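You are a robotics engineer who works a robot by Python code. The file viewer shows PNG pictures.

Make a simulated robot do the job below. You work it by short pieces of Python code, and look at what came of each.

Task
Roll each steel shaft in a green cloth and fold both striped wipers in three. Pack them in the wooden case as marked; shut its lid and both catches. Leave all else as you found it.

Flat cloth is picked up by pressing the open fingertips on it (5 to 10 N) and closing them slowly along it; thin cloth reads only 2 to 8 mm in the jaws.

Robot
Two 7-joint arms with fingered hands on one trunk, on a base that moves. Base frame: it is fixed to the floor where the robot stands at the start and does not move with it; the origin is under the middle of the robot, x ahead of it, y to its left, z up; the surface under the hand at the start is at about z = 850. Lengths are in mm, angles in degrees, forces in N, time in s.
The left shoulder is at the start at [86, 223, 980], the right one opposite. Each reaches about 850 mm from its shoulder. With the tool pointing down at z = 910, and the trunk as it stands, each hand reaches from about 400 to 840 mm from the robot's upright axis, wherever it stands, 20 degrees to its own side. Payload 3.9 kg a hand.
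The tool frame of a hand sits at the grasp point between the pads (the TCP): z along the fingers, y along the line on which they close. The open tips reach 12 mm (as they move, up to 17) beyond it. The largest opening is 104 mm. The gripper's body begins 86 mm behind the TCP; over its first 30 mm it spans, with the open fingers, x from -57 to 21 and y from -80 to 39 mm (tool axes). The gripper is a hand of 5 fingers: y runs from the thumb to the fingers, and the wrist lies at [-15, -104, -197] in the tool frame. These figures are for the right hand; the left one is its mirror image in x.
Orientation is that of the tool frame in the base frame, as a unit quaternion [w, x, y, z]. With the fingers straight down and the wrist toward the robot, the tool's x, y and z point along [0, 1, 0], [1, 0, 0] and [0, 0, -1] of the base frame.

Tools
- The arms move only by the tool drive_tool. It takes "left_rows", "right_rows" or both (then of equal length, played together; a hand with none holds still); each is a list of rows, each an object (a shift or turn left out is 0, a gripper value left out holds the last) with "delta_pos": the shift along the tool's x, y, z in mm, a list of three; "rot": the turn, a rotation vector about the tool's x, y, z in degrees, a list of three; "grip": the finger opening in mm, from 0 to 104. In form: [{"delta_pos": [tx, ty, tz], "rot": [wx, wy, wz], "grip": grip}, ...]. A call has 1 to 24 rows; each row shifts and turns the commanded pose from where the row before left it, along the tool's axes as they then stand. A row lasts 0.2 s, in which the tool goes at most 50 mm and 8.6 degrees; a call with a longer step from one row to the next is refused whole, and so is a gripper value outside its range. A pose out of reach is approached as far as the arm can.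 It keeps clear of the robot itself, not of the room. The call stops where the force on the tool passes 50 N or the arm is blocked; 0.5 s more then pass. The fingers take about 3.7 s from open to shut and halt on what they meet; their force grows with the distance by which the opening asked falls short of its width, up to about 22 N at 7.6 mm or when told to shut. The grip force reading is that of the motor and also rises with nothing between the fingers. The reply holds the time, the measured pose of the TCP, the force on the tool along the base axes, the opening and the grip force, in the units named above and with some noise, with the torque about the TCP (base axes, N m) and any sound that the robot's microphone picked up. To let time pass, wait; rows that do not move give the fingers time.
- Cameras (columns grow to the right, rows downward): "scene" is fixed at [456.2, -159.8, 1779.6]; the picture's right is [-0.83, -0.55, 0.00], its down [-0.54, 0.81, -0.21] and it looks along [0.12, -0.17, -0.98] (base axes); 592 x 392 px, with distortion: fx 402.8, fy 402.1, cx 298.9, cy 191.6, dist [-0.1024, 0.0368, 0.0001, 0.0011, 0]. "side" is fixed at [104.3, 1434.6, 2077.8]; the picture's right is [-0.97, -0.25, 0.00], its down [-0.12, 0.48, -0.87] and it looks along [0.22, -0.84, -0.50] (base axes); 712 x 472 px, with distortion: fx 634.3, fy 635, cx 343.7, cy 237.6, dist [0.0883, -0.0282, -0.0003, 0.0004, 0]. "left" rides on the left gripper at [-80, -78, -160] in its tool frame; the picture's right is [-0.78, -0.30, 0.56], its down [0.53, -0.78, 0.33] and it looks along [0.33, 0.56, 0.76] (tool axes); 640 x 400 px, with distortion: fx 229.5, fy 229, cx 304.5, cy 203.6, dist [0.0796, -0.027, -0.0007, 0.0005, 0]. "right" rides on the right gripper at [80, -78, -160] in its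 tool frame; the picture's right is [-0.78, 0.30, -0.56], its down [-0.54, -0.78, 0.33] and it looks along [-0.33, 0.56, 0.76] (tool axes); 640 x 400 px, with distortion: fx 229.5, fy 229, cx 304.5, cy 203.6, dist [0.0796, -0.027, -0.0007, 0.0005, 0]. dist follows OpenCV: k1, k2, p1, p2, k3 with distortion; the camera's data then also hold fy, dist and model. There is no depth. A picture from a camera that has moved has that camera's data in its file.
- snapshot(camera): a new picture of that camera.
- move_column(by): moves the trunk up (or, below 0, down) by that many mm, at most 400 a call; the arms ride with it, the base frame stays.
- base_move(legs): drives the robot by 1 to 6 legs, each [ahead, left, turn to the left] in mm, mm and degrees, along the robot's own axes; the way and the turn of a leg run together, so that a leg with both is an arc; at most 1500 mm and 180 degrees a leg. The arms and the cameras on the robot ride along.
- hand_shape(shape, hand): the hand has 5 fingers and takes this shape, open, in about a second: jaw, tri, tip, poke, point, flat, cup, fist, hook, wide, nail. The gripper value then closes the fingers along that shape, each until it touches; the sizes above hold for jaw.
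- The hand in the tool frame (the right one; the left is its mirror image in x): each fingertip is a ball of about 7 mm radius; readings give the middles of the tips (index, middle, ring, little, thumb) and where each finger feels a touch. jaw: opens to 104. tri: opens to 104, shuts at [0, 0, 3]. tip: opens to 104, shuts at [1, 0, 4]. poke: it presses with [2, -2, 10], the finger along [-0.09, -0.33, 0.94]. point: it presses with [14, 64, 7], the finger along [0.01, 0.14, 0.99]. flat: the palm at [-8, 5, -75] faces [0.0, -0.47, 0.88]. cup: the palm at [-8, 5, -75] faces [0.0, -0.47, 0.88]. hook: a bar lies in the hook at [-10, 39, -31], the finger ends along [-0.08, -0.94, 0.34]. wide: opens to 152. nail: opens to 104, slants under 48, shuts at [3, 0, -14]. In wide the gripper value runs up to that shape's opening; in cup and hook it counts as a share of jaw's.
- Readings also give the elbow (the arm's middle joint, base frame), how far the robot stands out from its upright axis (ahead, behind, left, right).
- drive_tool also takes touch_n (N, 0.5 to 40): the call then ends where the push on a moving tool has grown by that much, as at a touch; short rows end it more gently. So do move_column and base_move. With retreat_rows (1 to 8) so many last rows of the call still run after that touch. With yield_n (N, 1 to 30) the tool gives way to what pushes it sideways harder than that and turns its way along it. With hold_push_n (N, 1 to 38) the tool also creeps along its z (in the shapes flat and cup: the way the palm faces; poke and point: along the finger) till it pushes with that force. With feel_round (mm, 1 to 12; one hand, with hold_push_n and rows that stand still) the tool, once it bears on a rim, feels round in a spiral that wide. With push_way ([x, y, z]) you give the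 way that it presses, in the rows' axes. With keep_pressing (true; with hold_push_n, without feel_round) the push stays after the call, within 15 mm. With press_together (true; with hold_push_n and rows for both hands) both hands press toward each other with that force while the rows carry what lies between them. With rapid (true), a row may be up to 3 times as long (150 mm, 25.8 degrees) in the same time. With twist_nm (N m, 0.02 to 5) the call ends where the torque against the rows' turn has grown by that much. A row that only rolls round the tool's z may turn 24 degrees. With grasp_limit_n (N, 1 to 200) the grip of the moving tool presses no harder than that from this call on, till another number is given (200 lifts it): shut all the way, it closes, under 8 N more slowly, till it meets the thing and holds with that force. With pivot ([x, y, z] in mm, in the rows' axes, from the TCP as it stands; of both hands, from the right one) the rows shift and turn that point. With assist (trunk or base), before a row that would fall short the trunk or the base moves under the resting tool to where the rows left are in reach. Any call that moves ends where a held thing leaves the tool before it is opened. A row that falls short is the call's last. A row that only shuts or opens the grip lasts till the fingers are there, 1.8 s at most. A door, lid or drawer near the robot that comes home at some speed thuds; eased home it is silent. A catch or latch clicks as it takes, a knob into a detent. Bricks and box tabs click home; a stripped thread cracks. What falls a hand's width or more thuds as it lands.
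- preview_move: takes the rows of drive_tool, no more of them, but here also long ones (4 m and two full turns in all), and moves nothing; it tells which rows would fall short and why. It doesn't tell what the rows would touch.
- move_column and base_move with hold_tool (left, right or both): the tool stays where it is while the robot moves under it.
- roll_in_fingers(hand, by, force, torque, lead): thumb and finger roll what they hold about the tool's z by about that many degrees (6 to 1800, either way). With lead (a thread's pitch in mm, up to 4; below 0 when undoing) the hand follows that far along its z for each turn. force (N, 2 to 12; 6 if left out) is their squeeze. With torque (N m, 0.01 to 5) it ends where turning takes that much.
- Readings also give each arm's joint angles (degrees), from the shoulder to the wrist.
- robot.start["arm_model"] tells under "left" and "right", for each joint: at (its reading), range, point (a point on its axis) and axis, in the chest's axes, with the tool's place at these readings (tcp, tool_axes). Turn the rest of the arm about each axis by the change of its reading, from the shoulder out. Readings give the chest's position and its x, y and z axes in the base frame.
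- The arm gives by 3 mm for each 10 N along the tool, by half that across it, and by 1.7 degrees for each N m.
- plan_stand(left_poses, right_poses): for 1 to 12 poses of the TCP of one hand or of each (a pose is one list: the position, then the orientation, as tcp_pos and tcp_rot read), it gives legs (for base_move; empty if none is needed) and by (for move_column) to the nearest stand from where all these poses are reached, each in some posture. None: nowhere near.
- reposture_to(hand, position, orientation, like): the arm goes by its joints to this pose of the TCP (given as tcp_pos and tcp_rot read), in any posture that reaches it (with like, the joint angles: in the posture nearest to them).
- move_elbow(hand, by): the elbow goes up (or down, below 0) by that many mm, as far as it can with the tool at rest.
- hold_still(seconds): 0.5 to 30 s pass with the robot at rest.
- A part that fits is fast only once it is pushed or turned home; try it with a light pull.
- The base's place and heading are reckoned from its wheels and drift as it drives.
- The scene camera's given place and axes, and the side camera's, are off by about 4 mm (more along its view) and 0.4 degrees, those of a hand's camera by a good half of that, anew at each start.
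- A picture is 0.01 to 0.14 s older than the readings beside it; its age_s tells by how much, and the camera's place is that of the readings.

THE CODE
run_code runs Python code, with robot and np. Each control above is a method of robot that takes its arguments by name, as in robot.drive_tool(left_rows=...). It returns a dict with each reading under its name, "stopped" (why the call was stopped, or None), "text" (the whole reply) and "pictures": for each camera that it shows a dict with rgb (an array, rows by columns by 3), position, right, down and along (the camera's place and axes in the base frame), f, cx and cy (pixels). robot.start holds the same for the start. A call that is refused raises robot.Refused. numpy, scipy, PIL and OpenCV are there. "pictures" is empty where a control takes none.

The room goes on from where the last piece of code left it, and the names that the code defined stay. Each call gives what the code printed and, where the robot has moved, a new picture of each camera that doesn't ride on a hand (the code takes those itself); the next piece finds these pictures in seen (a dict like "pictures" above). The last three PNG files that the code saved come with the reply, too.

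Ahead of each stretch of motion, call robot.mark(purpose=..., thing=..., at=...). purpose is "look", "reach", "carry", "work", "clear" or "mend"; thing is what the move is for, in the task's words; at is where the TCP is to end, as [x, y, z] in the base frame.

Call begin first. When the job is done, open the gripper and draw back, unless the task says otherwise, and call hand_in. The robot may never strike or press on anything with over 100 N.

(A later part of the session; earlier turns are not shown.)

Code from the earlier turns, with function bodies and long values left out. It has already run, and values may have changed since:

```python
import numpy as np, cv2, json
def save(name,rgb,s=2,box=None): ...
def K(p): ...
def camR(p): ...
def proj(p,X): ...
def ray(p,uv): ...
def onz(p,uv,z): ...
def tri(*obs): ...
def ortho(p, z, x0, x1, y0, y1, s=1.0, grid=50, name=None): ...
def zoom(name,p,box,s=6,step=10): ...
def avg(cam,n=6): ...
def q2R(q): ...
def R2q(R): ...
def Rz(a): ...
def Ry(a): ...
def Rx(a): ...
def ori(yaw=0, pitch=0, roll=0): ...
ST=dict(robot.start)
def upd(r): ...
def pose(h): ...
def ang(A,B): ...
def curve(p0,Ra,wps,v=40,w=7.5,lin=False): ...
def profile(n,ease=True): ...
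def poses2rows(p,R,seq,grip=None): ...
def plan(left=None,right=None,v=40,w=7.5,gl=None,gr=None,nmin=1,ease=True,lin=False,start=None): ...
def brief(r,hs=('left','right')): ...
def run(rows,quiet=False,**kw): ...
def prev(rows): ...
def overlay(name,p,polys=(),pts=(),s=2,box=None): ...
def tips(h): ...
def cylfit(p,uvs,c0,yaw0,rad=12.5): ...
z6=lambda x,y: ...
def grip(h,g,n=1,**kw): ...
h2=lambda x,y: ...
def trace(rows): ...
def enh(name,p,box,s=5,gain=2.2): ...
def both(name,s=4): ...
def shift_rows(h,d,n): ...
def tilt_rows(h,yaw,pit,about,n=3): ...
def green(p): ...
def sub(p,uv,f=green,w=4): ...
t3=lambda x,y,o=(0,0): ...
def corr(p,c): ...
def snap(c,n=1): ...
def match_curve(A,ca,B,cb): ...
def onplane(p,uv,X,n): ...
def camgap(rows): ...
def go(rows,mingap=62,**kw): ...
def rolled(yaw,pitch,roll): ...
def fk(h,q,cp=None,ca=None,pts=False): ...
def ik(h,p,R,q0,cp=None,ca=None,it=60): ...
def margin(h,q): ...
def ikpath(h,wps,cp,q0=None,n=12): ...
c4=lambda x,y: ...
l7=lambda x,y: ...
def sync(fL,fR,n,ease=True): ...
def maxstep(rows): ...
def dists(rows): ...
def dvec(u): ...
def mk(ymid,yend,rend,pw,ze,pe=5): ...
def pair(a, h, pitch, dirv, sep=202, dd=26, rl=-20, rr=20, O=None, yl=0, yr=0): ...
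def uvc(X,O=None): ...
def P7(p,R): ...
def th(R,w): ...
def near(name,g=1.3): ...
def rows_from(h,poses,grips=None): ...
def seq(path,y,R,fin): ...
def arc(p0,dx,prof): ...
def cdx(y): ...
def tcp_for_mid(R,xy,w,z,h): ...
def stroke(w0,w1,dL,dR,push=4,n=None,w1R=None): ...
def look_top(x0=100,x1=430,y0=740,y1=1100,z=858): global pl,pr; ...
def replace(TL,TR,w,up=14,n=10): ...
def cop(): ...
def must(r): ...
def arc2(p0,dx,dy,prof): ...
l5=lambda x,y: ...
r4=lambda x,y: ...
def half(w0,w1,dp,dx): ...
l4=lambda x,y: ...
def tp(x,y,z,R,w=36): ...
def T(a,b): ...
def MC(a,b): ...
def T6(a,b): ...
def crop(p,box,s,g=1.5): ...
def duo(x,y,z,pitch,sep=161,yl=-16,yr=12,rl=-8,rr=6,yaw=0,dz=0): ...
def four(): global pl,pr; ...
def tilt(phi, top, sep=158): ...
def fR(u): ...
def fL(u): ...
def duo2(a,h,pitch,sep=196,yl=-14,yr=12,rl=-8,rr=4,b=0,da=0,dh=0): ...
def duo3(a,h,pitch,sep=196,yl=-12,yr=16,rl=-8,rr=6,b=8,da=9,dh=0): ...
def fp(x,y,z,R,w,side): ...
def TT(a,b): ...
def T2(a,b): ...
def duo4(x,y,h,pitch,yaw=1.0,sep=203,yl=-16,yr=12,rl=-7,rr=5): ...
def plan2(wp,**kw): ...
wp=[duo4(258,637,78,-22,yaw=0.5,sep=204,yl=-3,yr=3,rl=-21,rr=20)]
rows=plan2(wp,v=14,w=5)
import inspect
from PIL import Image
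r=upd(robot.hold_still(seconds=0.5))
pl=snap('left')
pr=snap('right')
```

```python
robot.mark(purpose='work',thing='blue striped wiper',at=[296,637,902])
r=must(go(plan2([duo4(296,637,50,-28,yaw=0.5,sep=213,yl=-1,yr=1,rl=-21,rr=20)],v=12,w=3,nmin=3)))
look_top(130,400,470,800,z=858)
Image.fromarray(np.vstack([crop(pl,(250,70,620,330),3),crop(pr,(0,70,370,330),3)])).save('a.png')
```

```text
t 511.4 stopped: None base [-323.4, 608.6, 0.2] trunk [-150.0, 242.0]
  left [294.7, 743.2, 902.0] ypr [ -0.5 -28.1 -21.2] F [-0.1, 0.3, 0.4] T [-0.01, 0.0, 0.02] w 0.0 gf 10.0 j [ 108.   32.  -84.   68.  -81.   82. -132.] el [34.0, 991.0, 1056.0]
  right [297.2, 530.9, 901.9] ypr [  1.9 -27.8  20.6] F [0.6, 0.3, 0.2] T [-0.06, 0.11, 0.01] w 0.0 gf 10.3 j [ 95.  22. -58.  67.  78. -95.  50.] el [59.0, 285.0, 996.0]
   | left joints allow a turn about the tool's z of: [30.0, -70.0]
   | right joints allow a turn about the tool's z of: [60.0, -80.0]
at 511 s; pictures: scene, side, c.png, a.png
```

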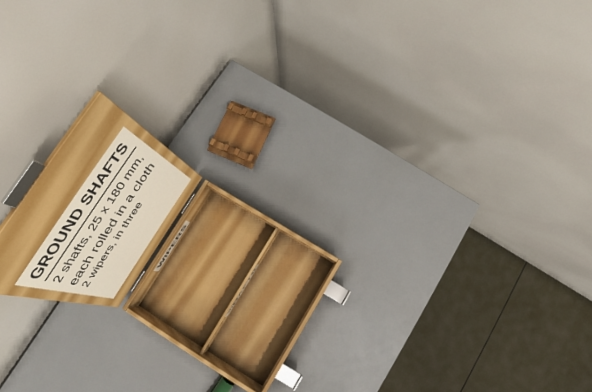

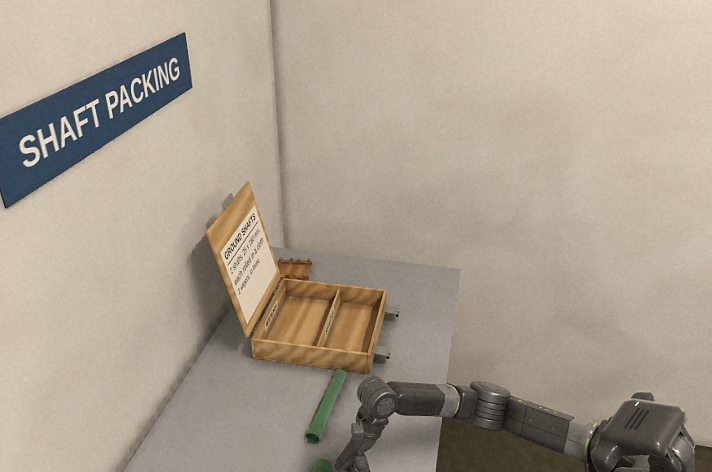

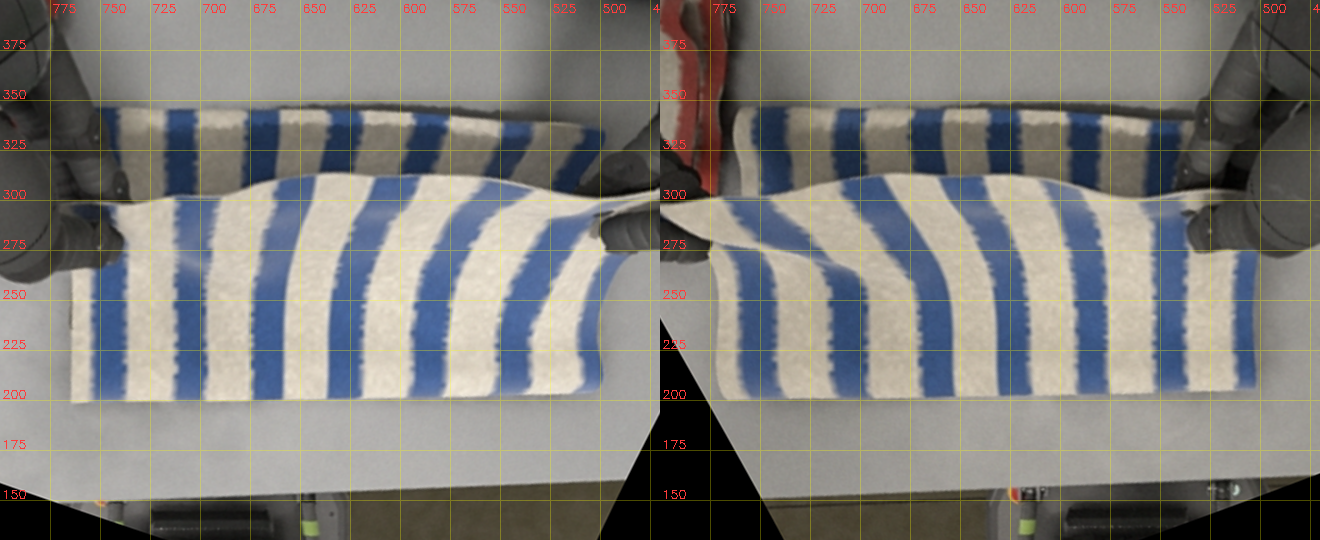

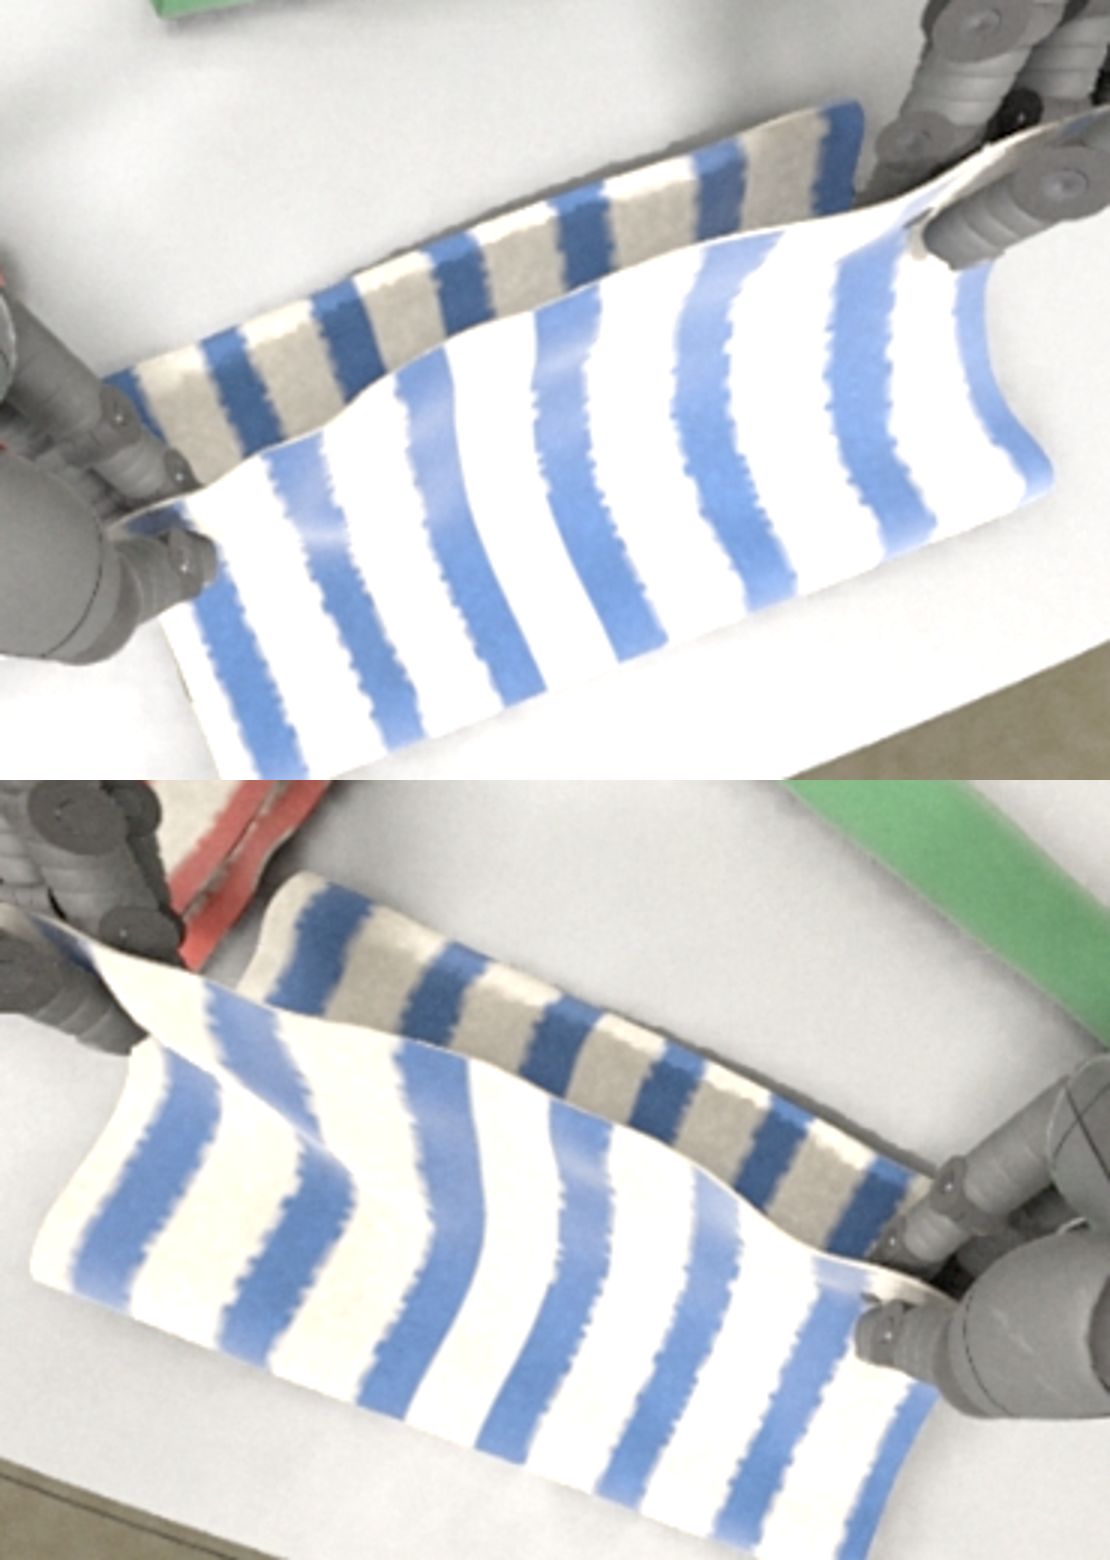

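```python
robot.mark(purpose='work',thing='blue striped wiper',at=[318,637,883])
r=must(go(plan2([duo4(318,637,31,-30,yaw=0.8,sep=213,yl=-1,yr=1,rl=-19,rr=18)],v=10,w=3,nmin=3)))
look_top(130,400,470,800,z=862)
Image.fromarray(np.vstack([crop(pl,(250,90,620,350),3,),crop(pr,(0,90,370,350),3)])).save('a.png')
print(tips('left'),tips('right'))
```

```text
t 512.7 stopped: None base [-323.4, 608.6, 0.2] trunk [-150.0, 242.0]
  left [316.5, 743.3, 882.5] ypr [  0.3 -30.4 -18.6] F [-0.3, 0.0, 0.2] T [0.02, -0.03, 0.03] w 0.0 gf 9.6 j [ 107.   26.  -86.   57.  -81.   83. -138.] el [49.0, 961.0, 1052.0]
  right [319.4, 530.2, 883.1] ypr [  1.7 -29.9  17.8] F [1.0, 0.1, -0.3] T [-0.01, 0.17, 0.04] w 0.0 gf 10.5 j [ 97.  17. -60.  55.  76. -95.  43.] el [68.0, 313.0, 1003.0]
   | left joints allow a turn about the tool's z of: [30.0, -50.0]
   | right joints allow a turn about the tool's z of: [50.0, -60.0]
[[317.55012727 737.00683168 879.09658036]
 [313.02608101 752.75425576 876.05492941]
 [310.55511776 769.40149807 874.151337  ]
 [316.20599707 788.29402333 880.19534663]
 [308.39428127 741.83309325 884.87392259]] [[323.1646267  538.79854467 877.86620451]
 [319.11600378 521.39459576 873.12582322]
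 [314.92007797 503.19356511 875.09982669]
 [320.78486557 485.80264969 881.15129983]
 [311.06687653 532.3441785  883.77937608]]
at 513 s; pictures: scene, side, c.png, a.png
```

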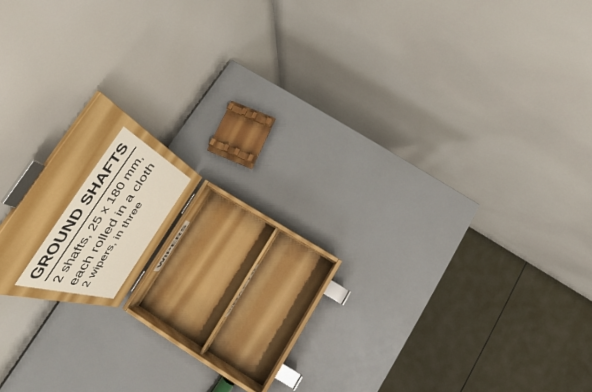

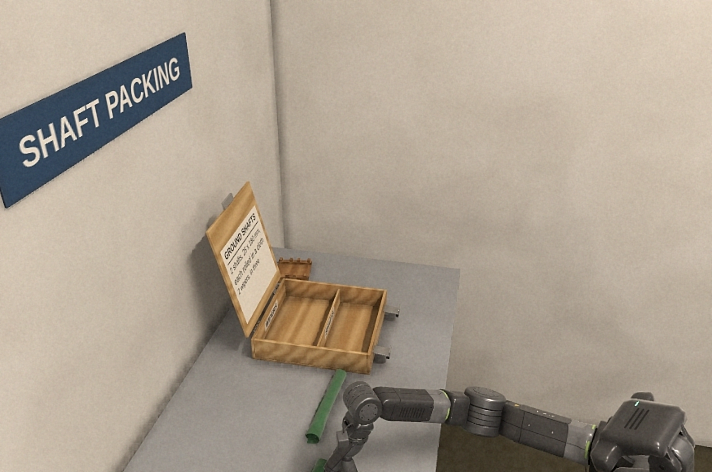

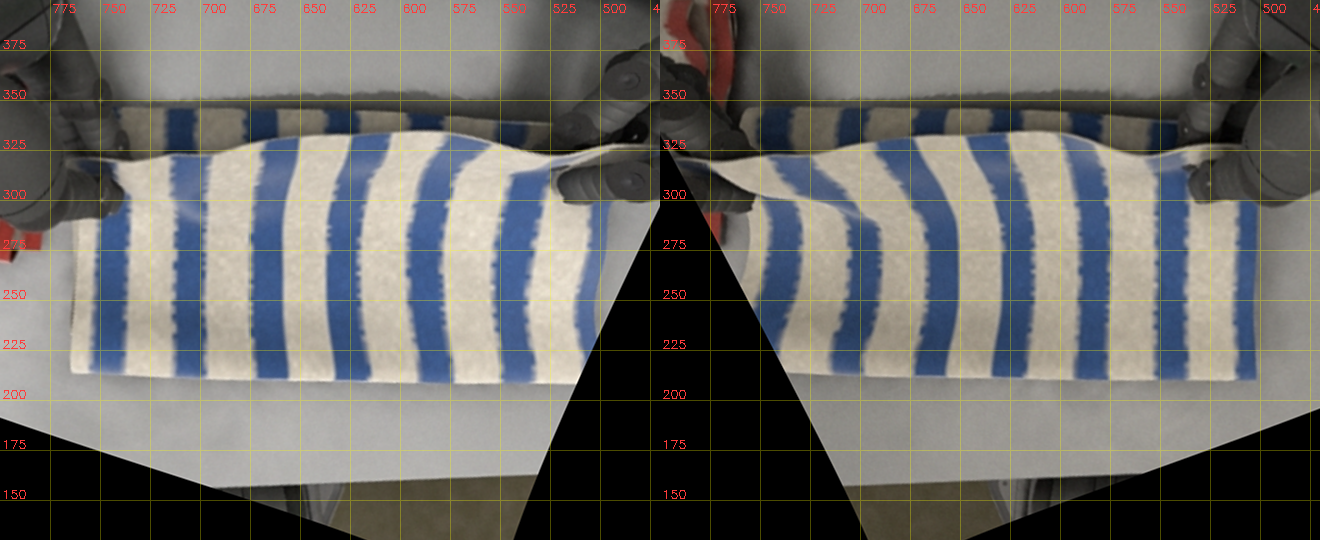

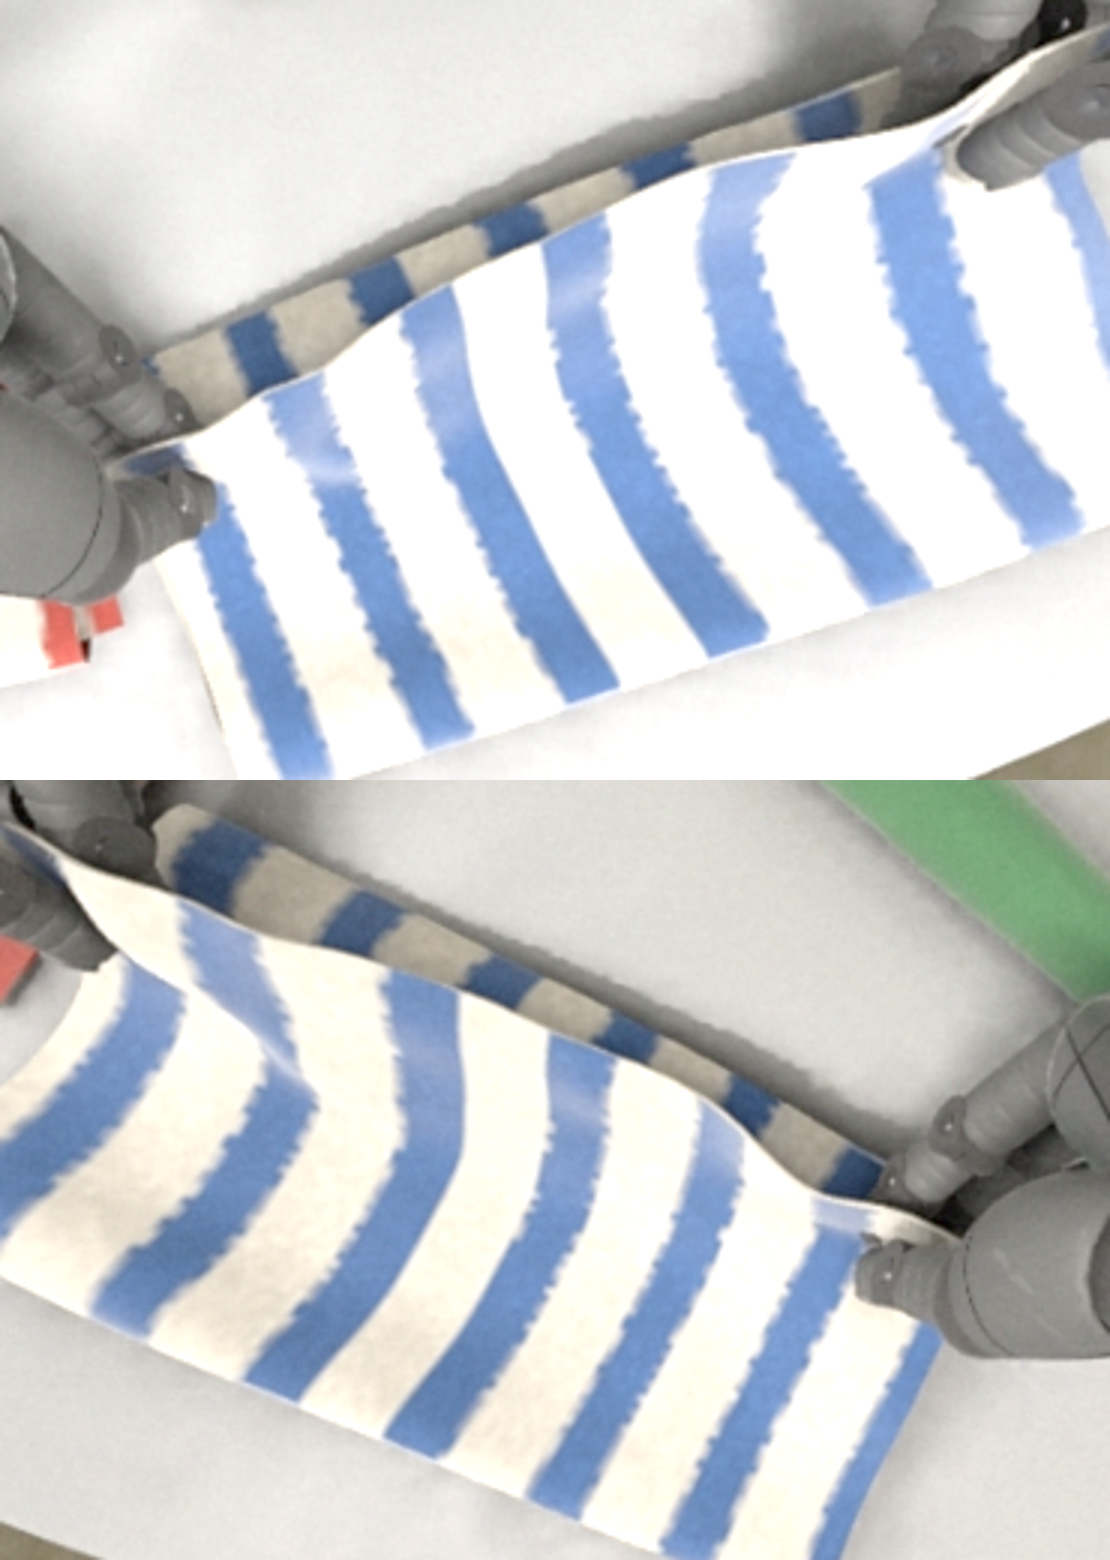

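```python
robot.mark(purpose='clear',thing='blue striped wiper',at=[362,637,925])
rows=plan2([duo4(331,637,38,-30,yaw=0.8,sep=213,yl=-1,yr=1,rl=-19,rr=18)],v=10,w=3,nmin=5,ease=False,gl=[8,14,20,25,30],gr=[8,14,20,25,30])
print(rows['left_rows'])
r=go(rows)
r=go(plan2([duo4(350,637,46,-28,yaw=0.8,sep=213,yl=-1,yr=1,rl=-19,rr=18),duo4(358,637,75,-20,yaw=0.8,sep=213,yl=-3,yr=3,rl=-17,rr=16)],v=14,w=3))
look_top(130,400,470,800,z=860)
Image.fromarray(np.vstack([crop(pl,(250,130,620,390),3,1.1),crop(pr,(0,130,370,390),3,1.1)])).save('a.png')
```

```text
Traceback (most recent call last):
  File "code223", line 2, in <module>
    rows=plan2([duo4(331,637,38,-30,yaw=0.8,sep=213,yl=-1,yr=1,rl=-19,rr=18)],v=10,w=3,nmin=5,ease=False,gl=[8,14,20,25,30],gr=[8,14,20,25,30])
  File "code217", line 1, in plan2
    def plan2(wp,**kw): return plan(left=[a for a,b in wp],right=[b for a,b in wp],**kw)
                               ~~~~^^^^^^^^^^^^^^^^^^^^^^^^^^^^^^^^^^^^^^^^^^^^^^^^^^^^^
  File "code6", line 44, in plan
    out[h+'_rows']=poses2rows(p,R,[f(u) for u in us],gl if h=='left' else gr)
                   ~~~~~~~~~~^^^^^^^^^^^^^^^^^^^^^^^^^^^^^^^^^^^^^^^^^^^^^^^^
  File "code6", line 33, in poses2rows
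    if grip is not None: rows[0]['grip']=float(grip)
                                         ~~~~~^^^^^^
TypeError: float() argument must be a string or a real number, not 'list'
at 513 s; pictures: none, as the robot has not moved
```

```python
def setg(rows,gs,h=None):
    for k in rows:
        if h and not k.startswith(h): continue
        for row,g in zip(rows[k],gs):
            if g is not None: row['grip']=float(g)
    return rows
robot.mark(purpose='clear',thing='blue striped wiper',at=[358,637,927])
rows=plan2([duo4(331,637,38,-30,yaw=0.8,sep=213,yl=-1,yr=1,rl=-19,rr=18)],v=10,w=3,nmin=6,ease=False,gl=30,gr=30)
r=go(rows)
r=go(plan2([duo4(350,637,46,-28,yaw=0.8,sep=213,yl=-1,yr=1,rl=-19,rr=18),duo4(358,637,75,-20,yaw=0.8,sep=213,yl=-3,yr=3,rl=-17,rr=16)],v=14,w=3))
look_top(130,400,470,800,z=860)
Image.fromarray(np.vstack([crop(pl,(250,130,620,390),3,1.1),crop(pr,(0,130,370,390),3,1.1)])).save('a.png')
```

```text
t 514.5 stopped: None base [-323.4, 608.6, 0.2] trunk [-150.0, 242.0]
  left [330.3, 743.5, 890.8] ypr [ -0.6 -30.  -19.2] F [-0.3, -0.4, -0.1] T [0.06, -0.02, 0.03] w 29.2 gf 0.1 j [ 108.   23.  -85.   51.  -81.   84. -142.] el [54.0, 945.0, 1056.0]
  right [332.8, 530.3, 889.8] ypr [  1.6 -30.1  17.8] F [0.8, -0.1, 0.0] T [-0.01, 0.14, 0.02] w 29.2 gf 0.0 j [ 99.  14. -60.  48.  76. -95.  40.] el [72.0, 329.0, 1014.0]
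   | left joints allow a turn about the tool's z of: [20.0, -50.0]
   | right joints allow a turn about the tool's z of: [40.0, -50.0]
t 516.3 stopped: None base [-323.4, 608.6, 0.2] trunk [-150.0, 242.0]
  left [356.4, 743.7, 926.6] ypr [ -2.3 -20.2 -17. ] F [0.2, 0.1, -0.4] T [-0.02, 0.03, 0.01] w 29.2 gf 0.0 j [ 111.   22.  -85.   51.  -85.   80. -145.] el [52.0, 943.0, 1074.0]
  right [359.7, 531.0, 927.2] ypr [  3.9 -19.9  16. ] F [0.9, 0.1, -0.1] T [-0.02, 0.14, 0.03] w 29.2 gf 0.1 j [102.  14. -60.  48.  72. -90.  35.] el [72.0, 332.0, 1033.0]
   | left joints allow a turn about the tool's z of: [20.0, -50.0]
   | right joints allow a turn about the tool's z of: [40.0, -50.0]
at 516 s; pictures: scene, side, c.png, a.png
```

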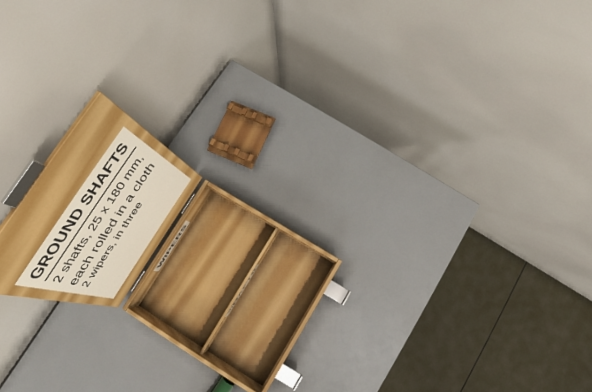

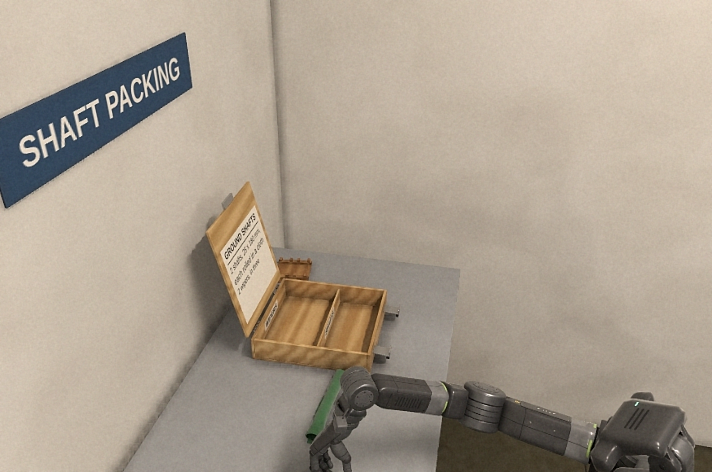

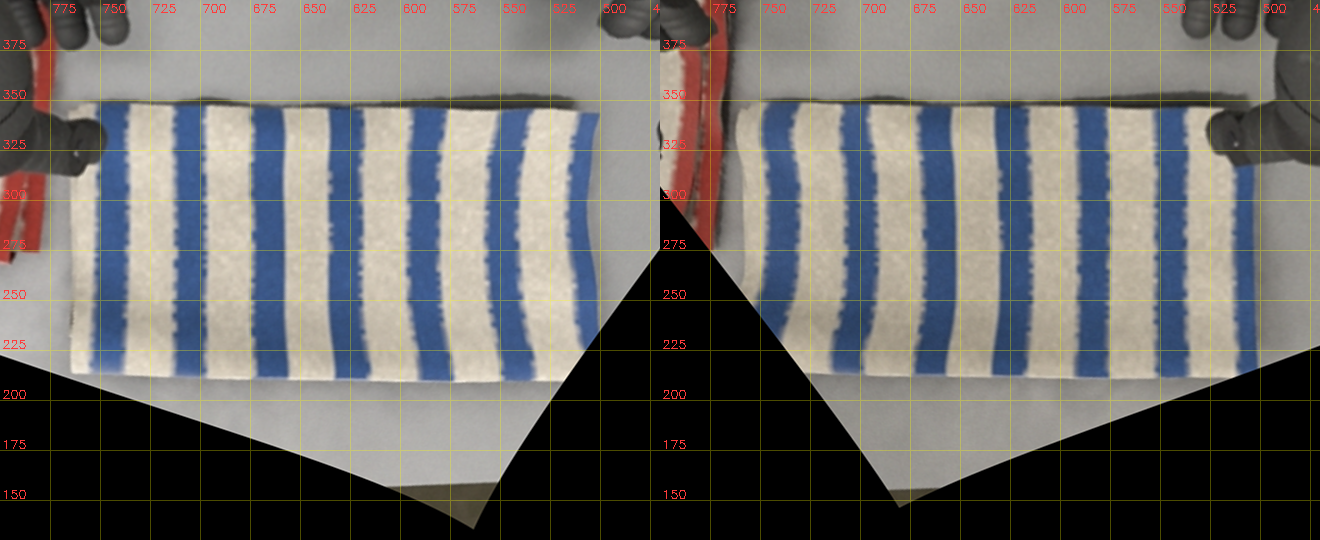

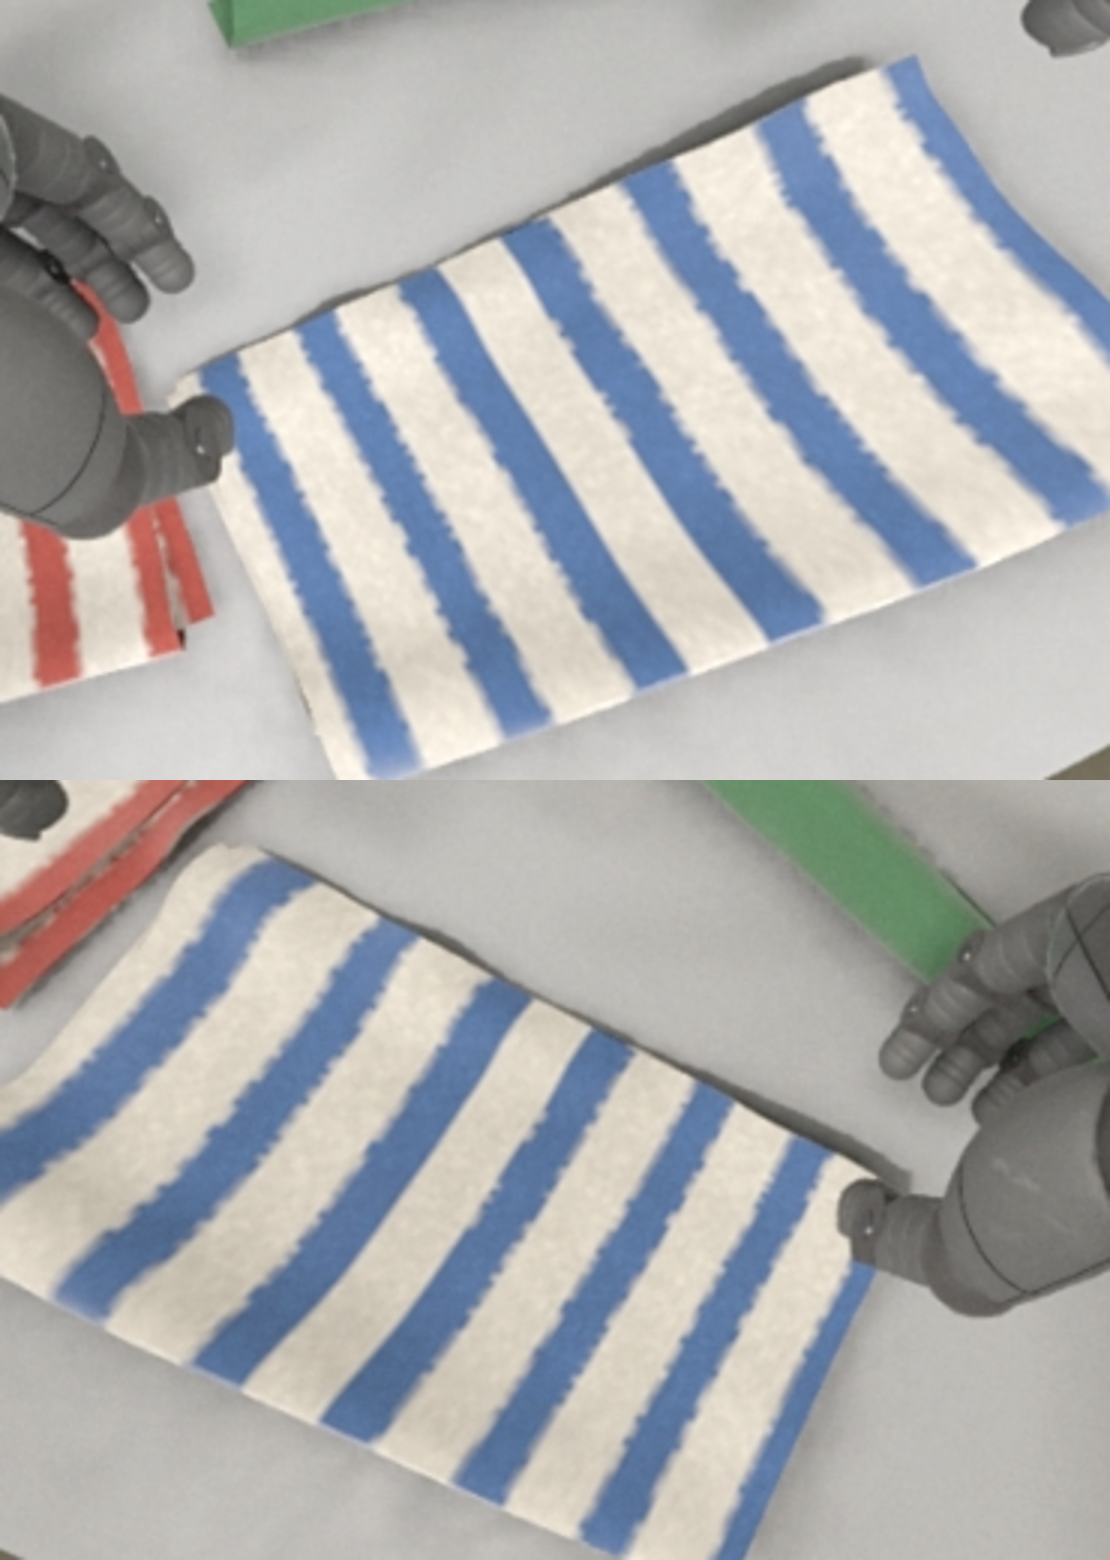

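```python
from scipy.ndimage import uniform_filter
def sweep(pl,pr,x0,x1,y0,y1,zs=np.arange(846,890,1.0),win=(3,45)):
    C=[]
    for z in zs:
        a=ortho(pl,z,x0,x1,y0,y1,1,grid=0).astype(float); b=ortho(pr,z,x0,x1,y0,y1,1,grid=0).astype(float)
        fa=(a[...,2]-a[...,0])/(a.sum(2)+30); fb=(b[...,2]-b[...,0])/(b.sum(2)+30)
        ma=uniform_filter(fa,win); mb=uniform_filter(fb,win)
        c=(uniform_filter(fa*fb,win)-ma*mb)/np.sqrt(np.maximum(uniform_filter(fa*fa,win)-ma*ma,1e-6)*np.maximum(uniform_filter(fb*fb,win)-mb*mb,1e-6))
        C.append(c)
    C=np.array(C); return zs[C.argmax(0)],C.max(0)
pl=snap('left',3); pr=snap('right',3)
Z,Q=sweep(pl,pr,200,360,490,780,zs=np.arange(848,878,1.0))
print('x   ',[y for y in range(730,530,-30)])
for x in range(350,205,-5):
    print(x,[ (int(Z[360-x,780-y]) if Q[360-x,780-y]>.8 else 0) for y in range(730,530,-30)])
print(pl['position'],pr['position'])
```

```text
x    [730, 700, 670, 640, 610, 580, 550]
350 [851, 855, 849, 0, 0, 0, 0]
345 [853, 855, 853, 854, 856, 859, 865]
340 [854, 855, 854, 855, 856, 858, 863]
335 [856, 855, 855, 856, 856, 856, 861]
330 [856, 854, 855, 855, 855, 855, 859]
325 [855, 853, 854, 854, 854, 853, 857]
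320 [853, 852, 852, 852, 852, 852, 855]
315 [852, 851, 851, 851, 852, 851, 853]
310 [851, 851, 850, 851, 851, 851, 853]
305 [851, 851, 850, 851, 851, 851, 853]
300 [851, 851, 850, 851, 852, 851, 853]
295 [851, 850, 850, 851, 851, 851, 853]
290 [851, 851, 850, 851, 851, 851, 852]
285 [851, 851, 850, 850, 851, 851, 853]
280 [851, 850, 850, 851, 851, 851, 852]
275 [851, 850, 850, 850, 851, 850, 853]
270 [851, 851, 850, 851, 851, 851, 853]
265 [851, 851, 850, 850, 851, 851, 853]
260 [851, 851, 850, 850, 850, 851, 854]
255 [852, 851, 850, 850, 851, 852, 854]
250 [853, 851, 850, 850, 851, 853, 856]
245 [855, 852, 850, 851, 852, 853, 856]
240 [856, 854, 851, 852, 853, 854, 859]
235 [0, 857, 853, 853, 854, 856, 859]
230 [0, 860, 855, 856, 857, 858, 861]
225 [0, 862, 858, 859, 860, 860, 863]
220 [0, 862, 861, 862, 862, 863, 864]
215 [0, 861, 861, 862, 862, 863, 863]
210 [0, 857, 859, 859, 860, 861, 0]
[ 340.84624306  715.57278427 1116.75083262] [ 343.48592135  561.0729967  1121.13025729]
at 516 s; pictures: none, as the robot has not moved
```

```python
for h in('left','right'):
    p,R=pose(h); print(h,np.round((tips(h)-p)@R,1))
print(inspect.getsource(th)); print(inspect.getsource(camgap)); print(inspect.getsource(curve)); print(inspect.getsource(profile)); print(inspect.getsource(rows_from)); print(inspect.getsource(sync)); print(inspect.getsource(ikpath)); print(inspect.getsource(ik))
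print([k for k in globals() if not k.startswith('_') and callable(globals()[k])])
sc=snap('scene',4)
Image.fromarray(np.asarray(sc['rgb']).astype(np.uint8)).crop((100,150,400,392)).resize((1200,968),Image.BICUBIC).save('a.png')
```

```text
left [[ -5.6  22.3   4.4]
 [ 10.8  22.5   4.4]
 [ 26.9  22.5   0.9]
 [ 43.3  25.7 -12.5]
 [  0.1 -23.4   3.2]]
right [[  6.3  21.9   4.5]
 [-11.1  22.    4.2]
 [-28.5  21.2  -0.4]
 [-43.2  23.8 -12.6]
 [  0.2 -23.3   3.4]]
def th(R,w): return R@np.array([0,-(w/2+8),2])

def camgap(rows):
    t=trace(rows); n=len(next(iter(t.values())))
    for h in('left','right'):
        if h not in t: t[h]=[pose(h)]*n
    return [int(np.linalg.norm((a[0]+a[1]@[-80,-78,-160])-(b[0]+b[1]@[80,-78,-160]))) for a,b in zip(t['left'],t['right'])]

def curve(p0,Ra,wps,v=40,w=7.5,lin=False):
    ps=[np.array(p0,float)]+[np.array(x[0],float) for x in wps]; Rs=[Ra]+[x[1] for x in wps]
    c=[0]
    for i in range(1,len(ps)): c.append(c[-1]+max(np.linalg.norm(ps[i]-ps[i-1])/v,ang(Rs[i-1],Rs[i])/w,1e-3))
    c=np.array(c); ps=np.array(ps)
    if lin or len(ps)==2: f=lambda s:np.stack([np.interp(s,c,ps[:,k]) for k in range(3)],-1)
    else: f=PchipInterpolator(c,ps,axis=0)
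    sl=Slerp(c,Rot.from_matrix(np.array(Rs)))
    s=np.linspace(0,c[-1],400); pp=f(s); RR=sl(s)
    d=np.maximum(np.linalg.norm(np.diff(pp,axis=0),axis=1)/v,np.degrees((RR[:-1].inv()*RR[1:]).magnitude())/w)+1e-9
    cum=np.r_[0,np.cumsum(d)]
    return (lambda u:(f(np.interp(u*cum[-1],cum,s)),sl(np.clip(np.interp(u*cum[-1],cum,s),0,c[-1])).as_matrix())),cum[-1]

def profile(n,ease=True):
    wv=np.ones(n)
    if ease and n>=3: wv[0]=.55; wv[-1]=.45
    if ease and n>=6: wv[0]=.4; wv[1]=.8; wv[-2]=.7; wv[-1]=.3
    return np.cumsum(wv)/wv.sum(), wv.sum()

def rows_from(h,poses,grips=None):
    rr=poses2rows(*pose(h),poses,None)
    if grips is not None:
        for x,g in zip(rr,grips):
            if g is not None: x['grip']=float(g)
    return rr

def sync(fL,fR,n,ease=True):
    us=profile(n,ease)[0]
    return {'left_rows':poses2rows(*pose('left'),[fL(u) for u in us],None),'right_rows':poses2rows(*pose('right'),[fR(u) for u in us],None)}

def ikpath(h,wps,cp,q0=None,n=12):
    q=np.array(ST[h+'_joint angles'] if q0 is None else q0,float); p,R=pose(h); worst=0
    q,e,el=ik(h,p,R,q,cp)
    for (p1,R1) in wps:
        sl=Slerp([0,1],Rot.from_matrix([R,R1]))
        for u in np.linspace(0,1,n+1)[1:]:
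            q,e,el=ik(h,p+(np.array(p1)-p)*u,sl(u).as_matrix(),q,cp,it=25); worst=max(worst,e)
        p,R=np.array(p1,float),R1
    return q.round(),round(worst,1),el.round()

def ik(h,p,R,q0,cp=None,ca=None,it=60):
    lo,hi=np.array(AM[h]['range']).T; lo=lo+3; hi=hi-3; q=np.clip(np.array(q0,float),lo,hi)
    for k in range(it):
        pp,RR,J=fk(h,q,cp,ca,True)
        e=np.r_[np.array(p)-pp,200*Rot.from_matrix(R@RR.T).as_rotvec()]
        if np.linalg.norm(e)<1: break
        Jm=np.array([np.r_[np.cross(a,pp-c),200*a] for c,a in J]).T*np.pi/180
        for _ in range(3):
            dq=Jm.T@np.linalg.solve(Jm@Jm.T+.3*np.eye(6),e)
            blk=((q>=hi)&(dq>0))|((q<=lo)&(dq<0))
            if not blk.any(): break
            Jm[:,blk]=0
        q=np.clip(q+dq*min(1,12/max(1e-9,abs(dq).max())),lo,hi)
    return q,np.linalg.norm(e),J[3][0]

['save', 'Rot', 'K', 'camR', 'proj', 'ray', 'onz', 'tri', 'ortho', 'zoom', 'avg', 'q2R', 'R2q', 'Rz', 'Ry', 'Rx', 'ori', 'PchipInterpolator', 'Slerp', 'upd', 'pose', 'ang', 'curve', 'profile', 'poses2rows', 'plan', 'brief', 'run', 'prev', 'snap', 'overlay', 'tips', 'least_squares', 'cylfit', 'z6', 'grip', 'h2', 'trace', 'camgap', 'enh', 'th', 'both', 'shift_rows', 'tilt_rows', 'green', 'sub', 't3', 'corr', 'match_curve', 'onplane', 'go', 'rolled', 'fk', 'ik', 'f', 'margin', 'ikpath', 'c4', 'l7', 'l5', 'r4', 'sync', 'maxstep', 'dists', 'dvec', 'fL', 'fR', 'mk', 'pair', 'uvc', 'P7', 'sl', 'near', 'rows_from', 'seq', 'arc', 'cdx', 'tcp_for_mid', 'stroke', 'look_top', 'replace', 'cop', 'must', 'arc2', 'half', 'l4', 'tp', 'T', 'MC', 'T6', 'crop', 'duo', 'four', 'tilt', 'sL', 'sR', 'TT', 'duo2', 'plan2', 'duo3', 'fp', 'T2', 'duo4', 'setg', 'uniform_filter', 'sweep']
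at 516 s; pictures: a.png
```

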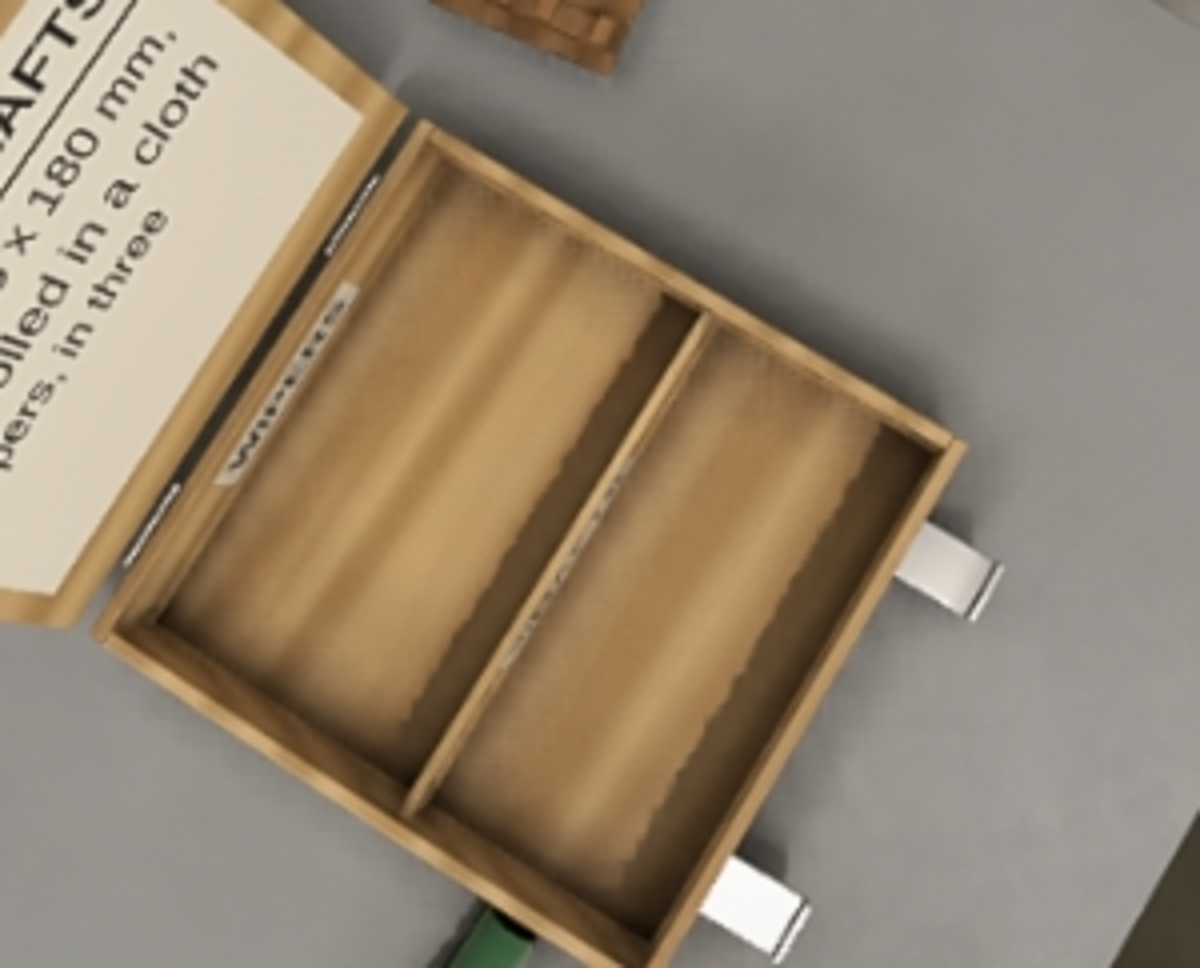

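```python
RL=ori(-18,4,0); RR=ori(18,4,0)
def pre(z,w=42,x=254,yc=634,hs=95): return (fp(x+1,yc+hs,z,RL,w,1),fp(x-1,yc-hs,z,RR,w,-1))
a=pre(874); print(a[0][0],a[1][0])
robot.mark(purpose='reach',thing='blue striped wiper',at=list(map(float,a[0][0])))
m=pre(905,x=275)
rows=plan2([(( m[0][0],ori(-16,0,-3)),(m[1][0],ori(16,0,3))),a],v=25,w=5,gl=42,gr=42)
print(camgap(rows))
r=go(rows)
four(); look_top(130,400,470,800,z=858)
print(tips('left').round(),tips('right').round())
```

```text
[224.77072953 727.25600091 876.03707494] [222.77072953 540.74399909 876.03707494]
[145, 133, 120, 110, 101, 95, 92, 90, 89, 89]
t 518.7 stopped: None base [-323.4, 608.6, 0.2] trunk [-150.0, 242.0]
  left [224.2, 726.2, 875.8] ypr [-17.6   4.6   0.1] F [0.7, 0.0, -0.3] T [0.0, 0.07, 0.01] w 40.5 gf 0.0 j [ 112.   45.  -93.  115. -117.   66. -120.] el [-11.0, 1053.0, 1062.0]
  right [222.2, 540.8, 876.8] ypr [17.8  3.7  0.3] F [0.9, 0.3, 0.3] T [-0.04, 0.13, 0.02] w 40.7 gf 0.2 j [ 91.  36. -67. 113.  54. -85.  54.] el [24.0, 215.0, 974.0]
   | left joints allow a turn about the tool's z of: [30.0, -320.0]
   | right joints allow a turn about the tool's z of: [150.0, -200.0]
[[249. 711. 874.]
 [254. 728. 873.]
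 [259. 745. 877.]
 [264. 758. 891.]
 [197. 735. 871.]] [[247. 556. 875.]
 [252. 539. 874.]
 [258. 523. 878.]
 [264. 509. 891.]
 [195. 532. 872.]]
at 519 s; pictures: scene, side, a.png, c.png
```

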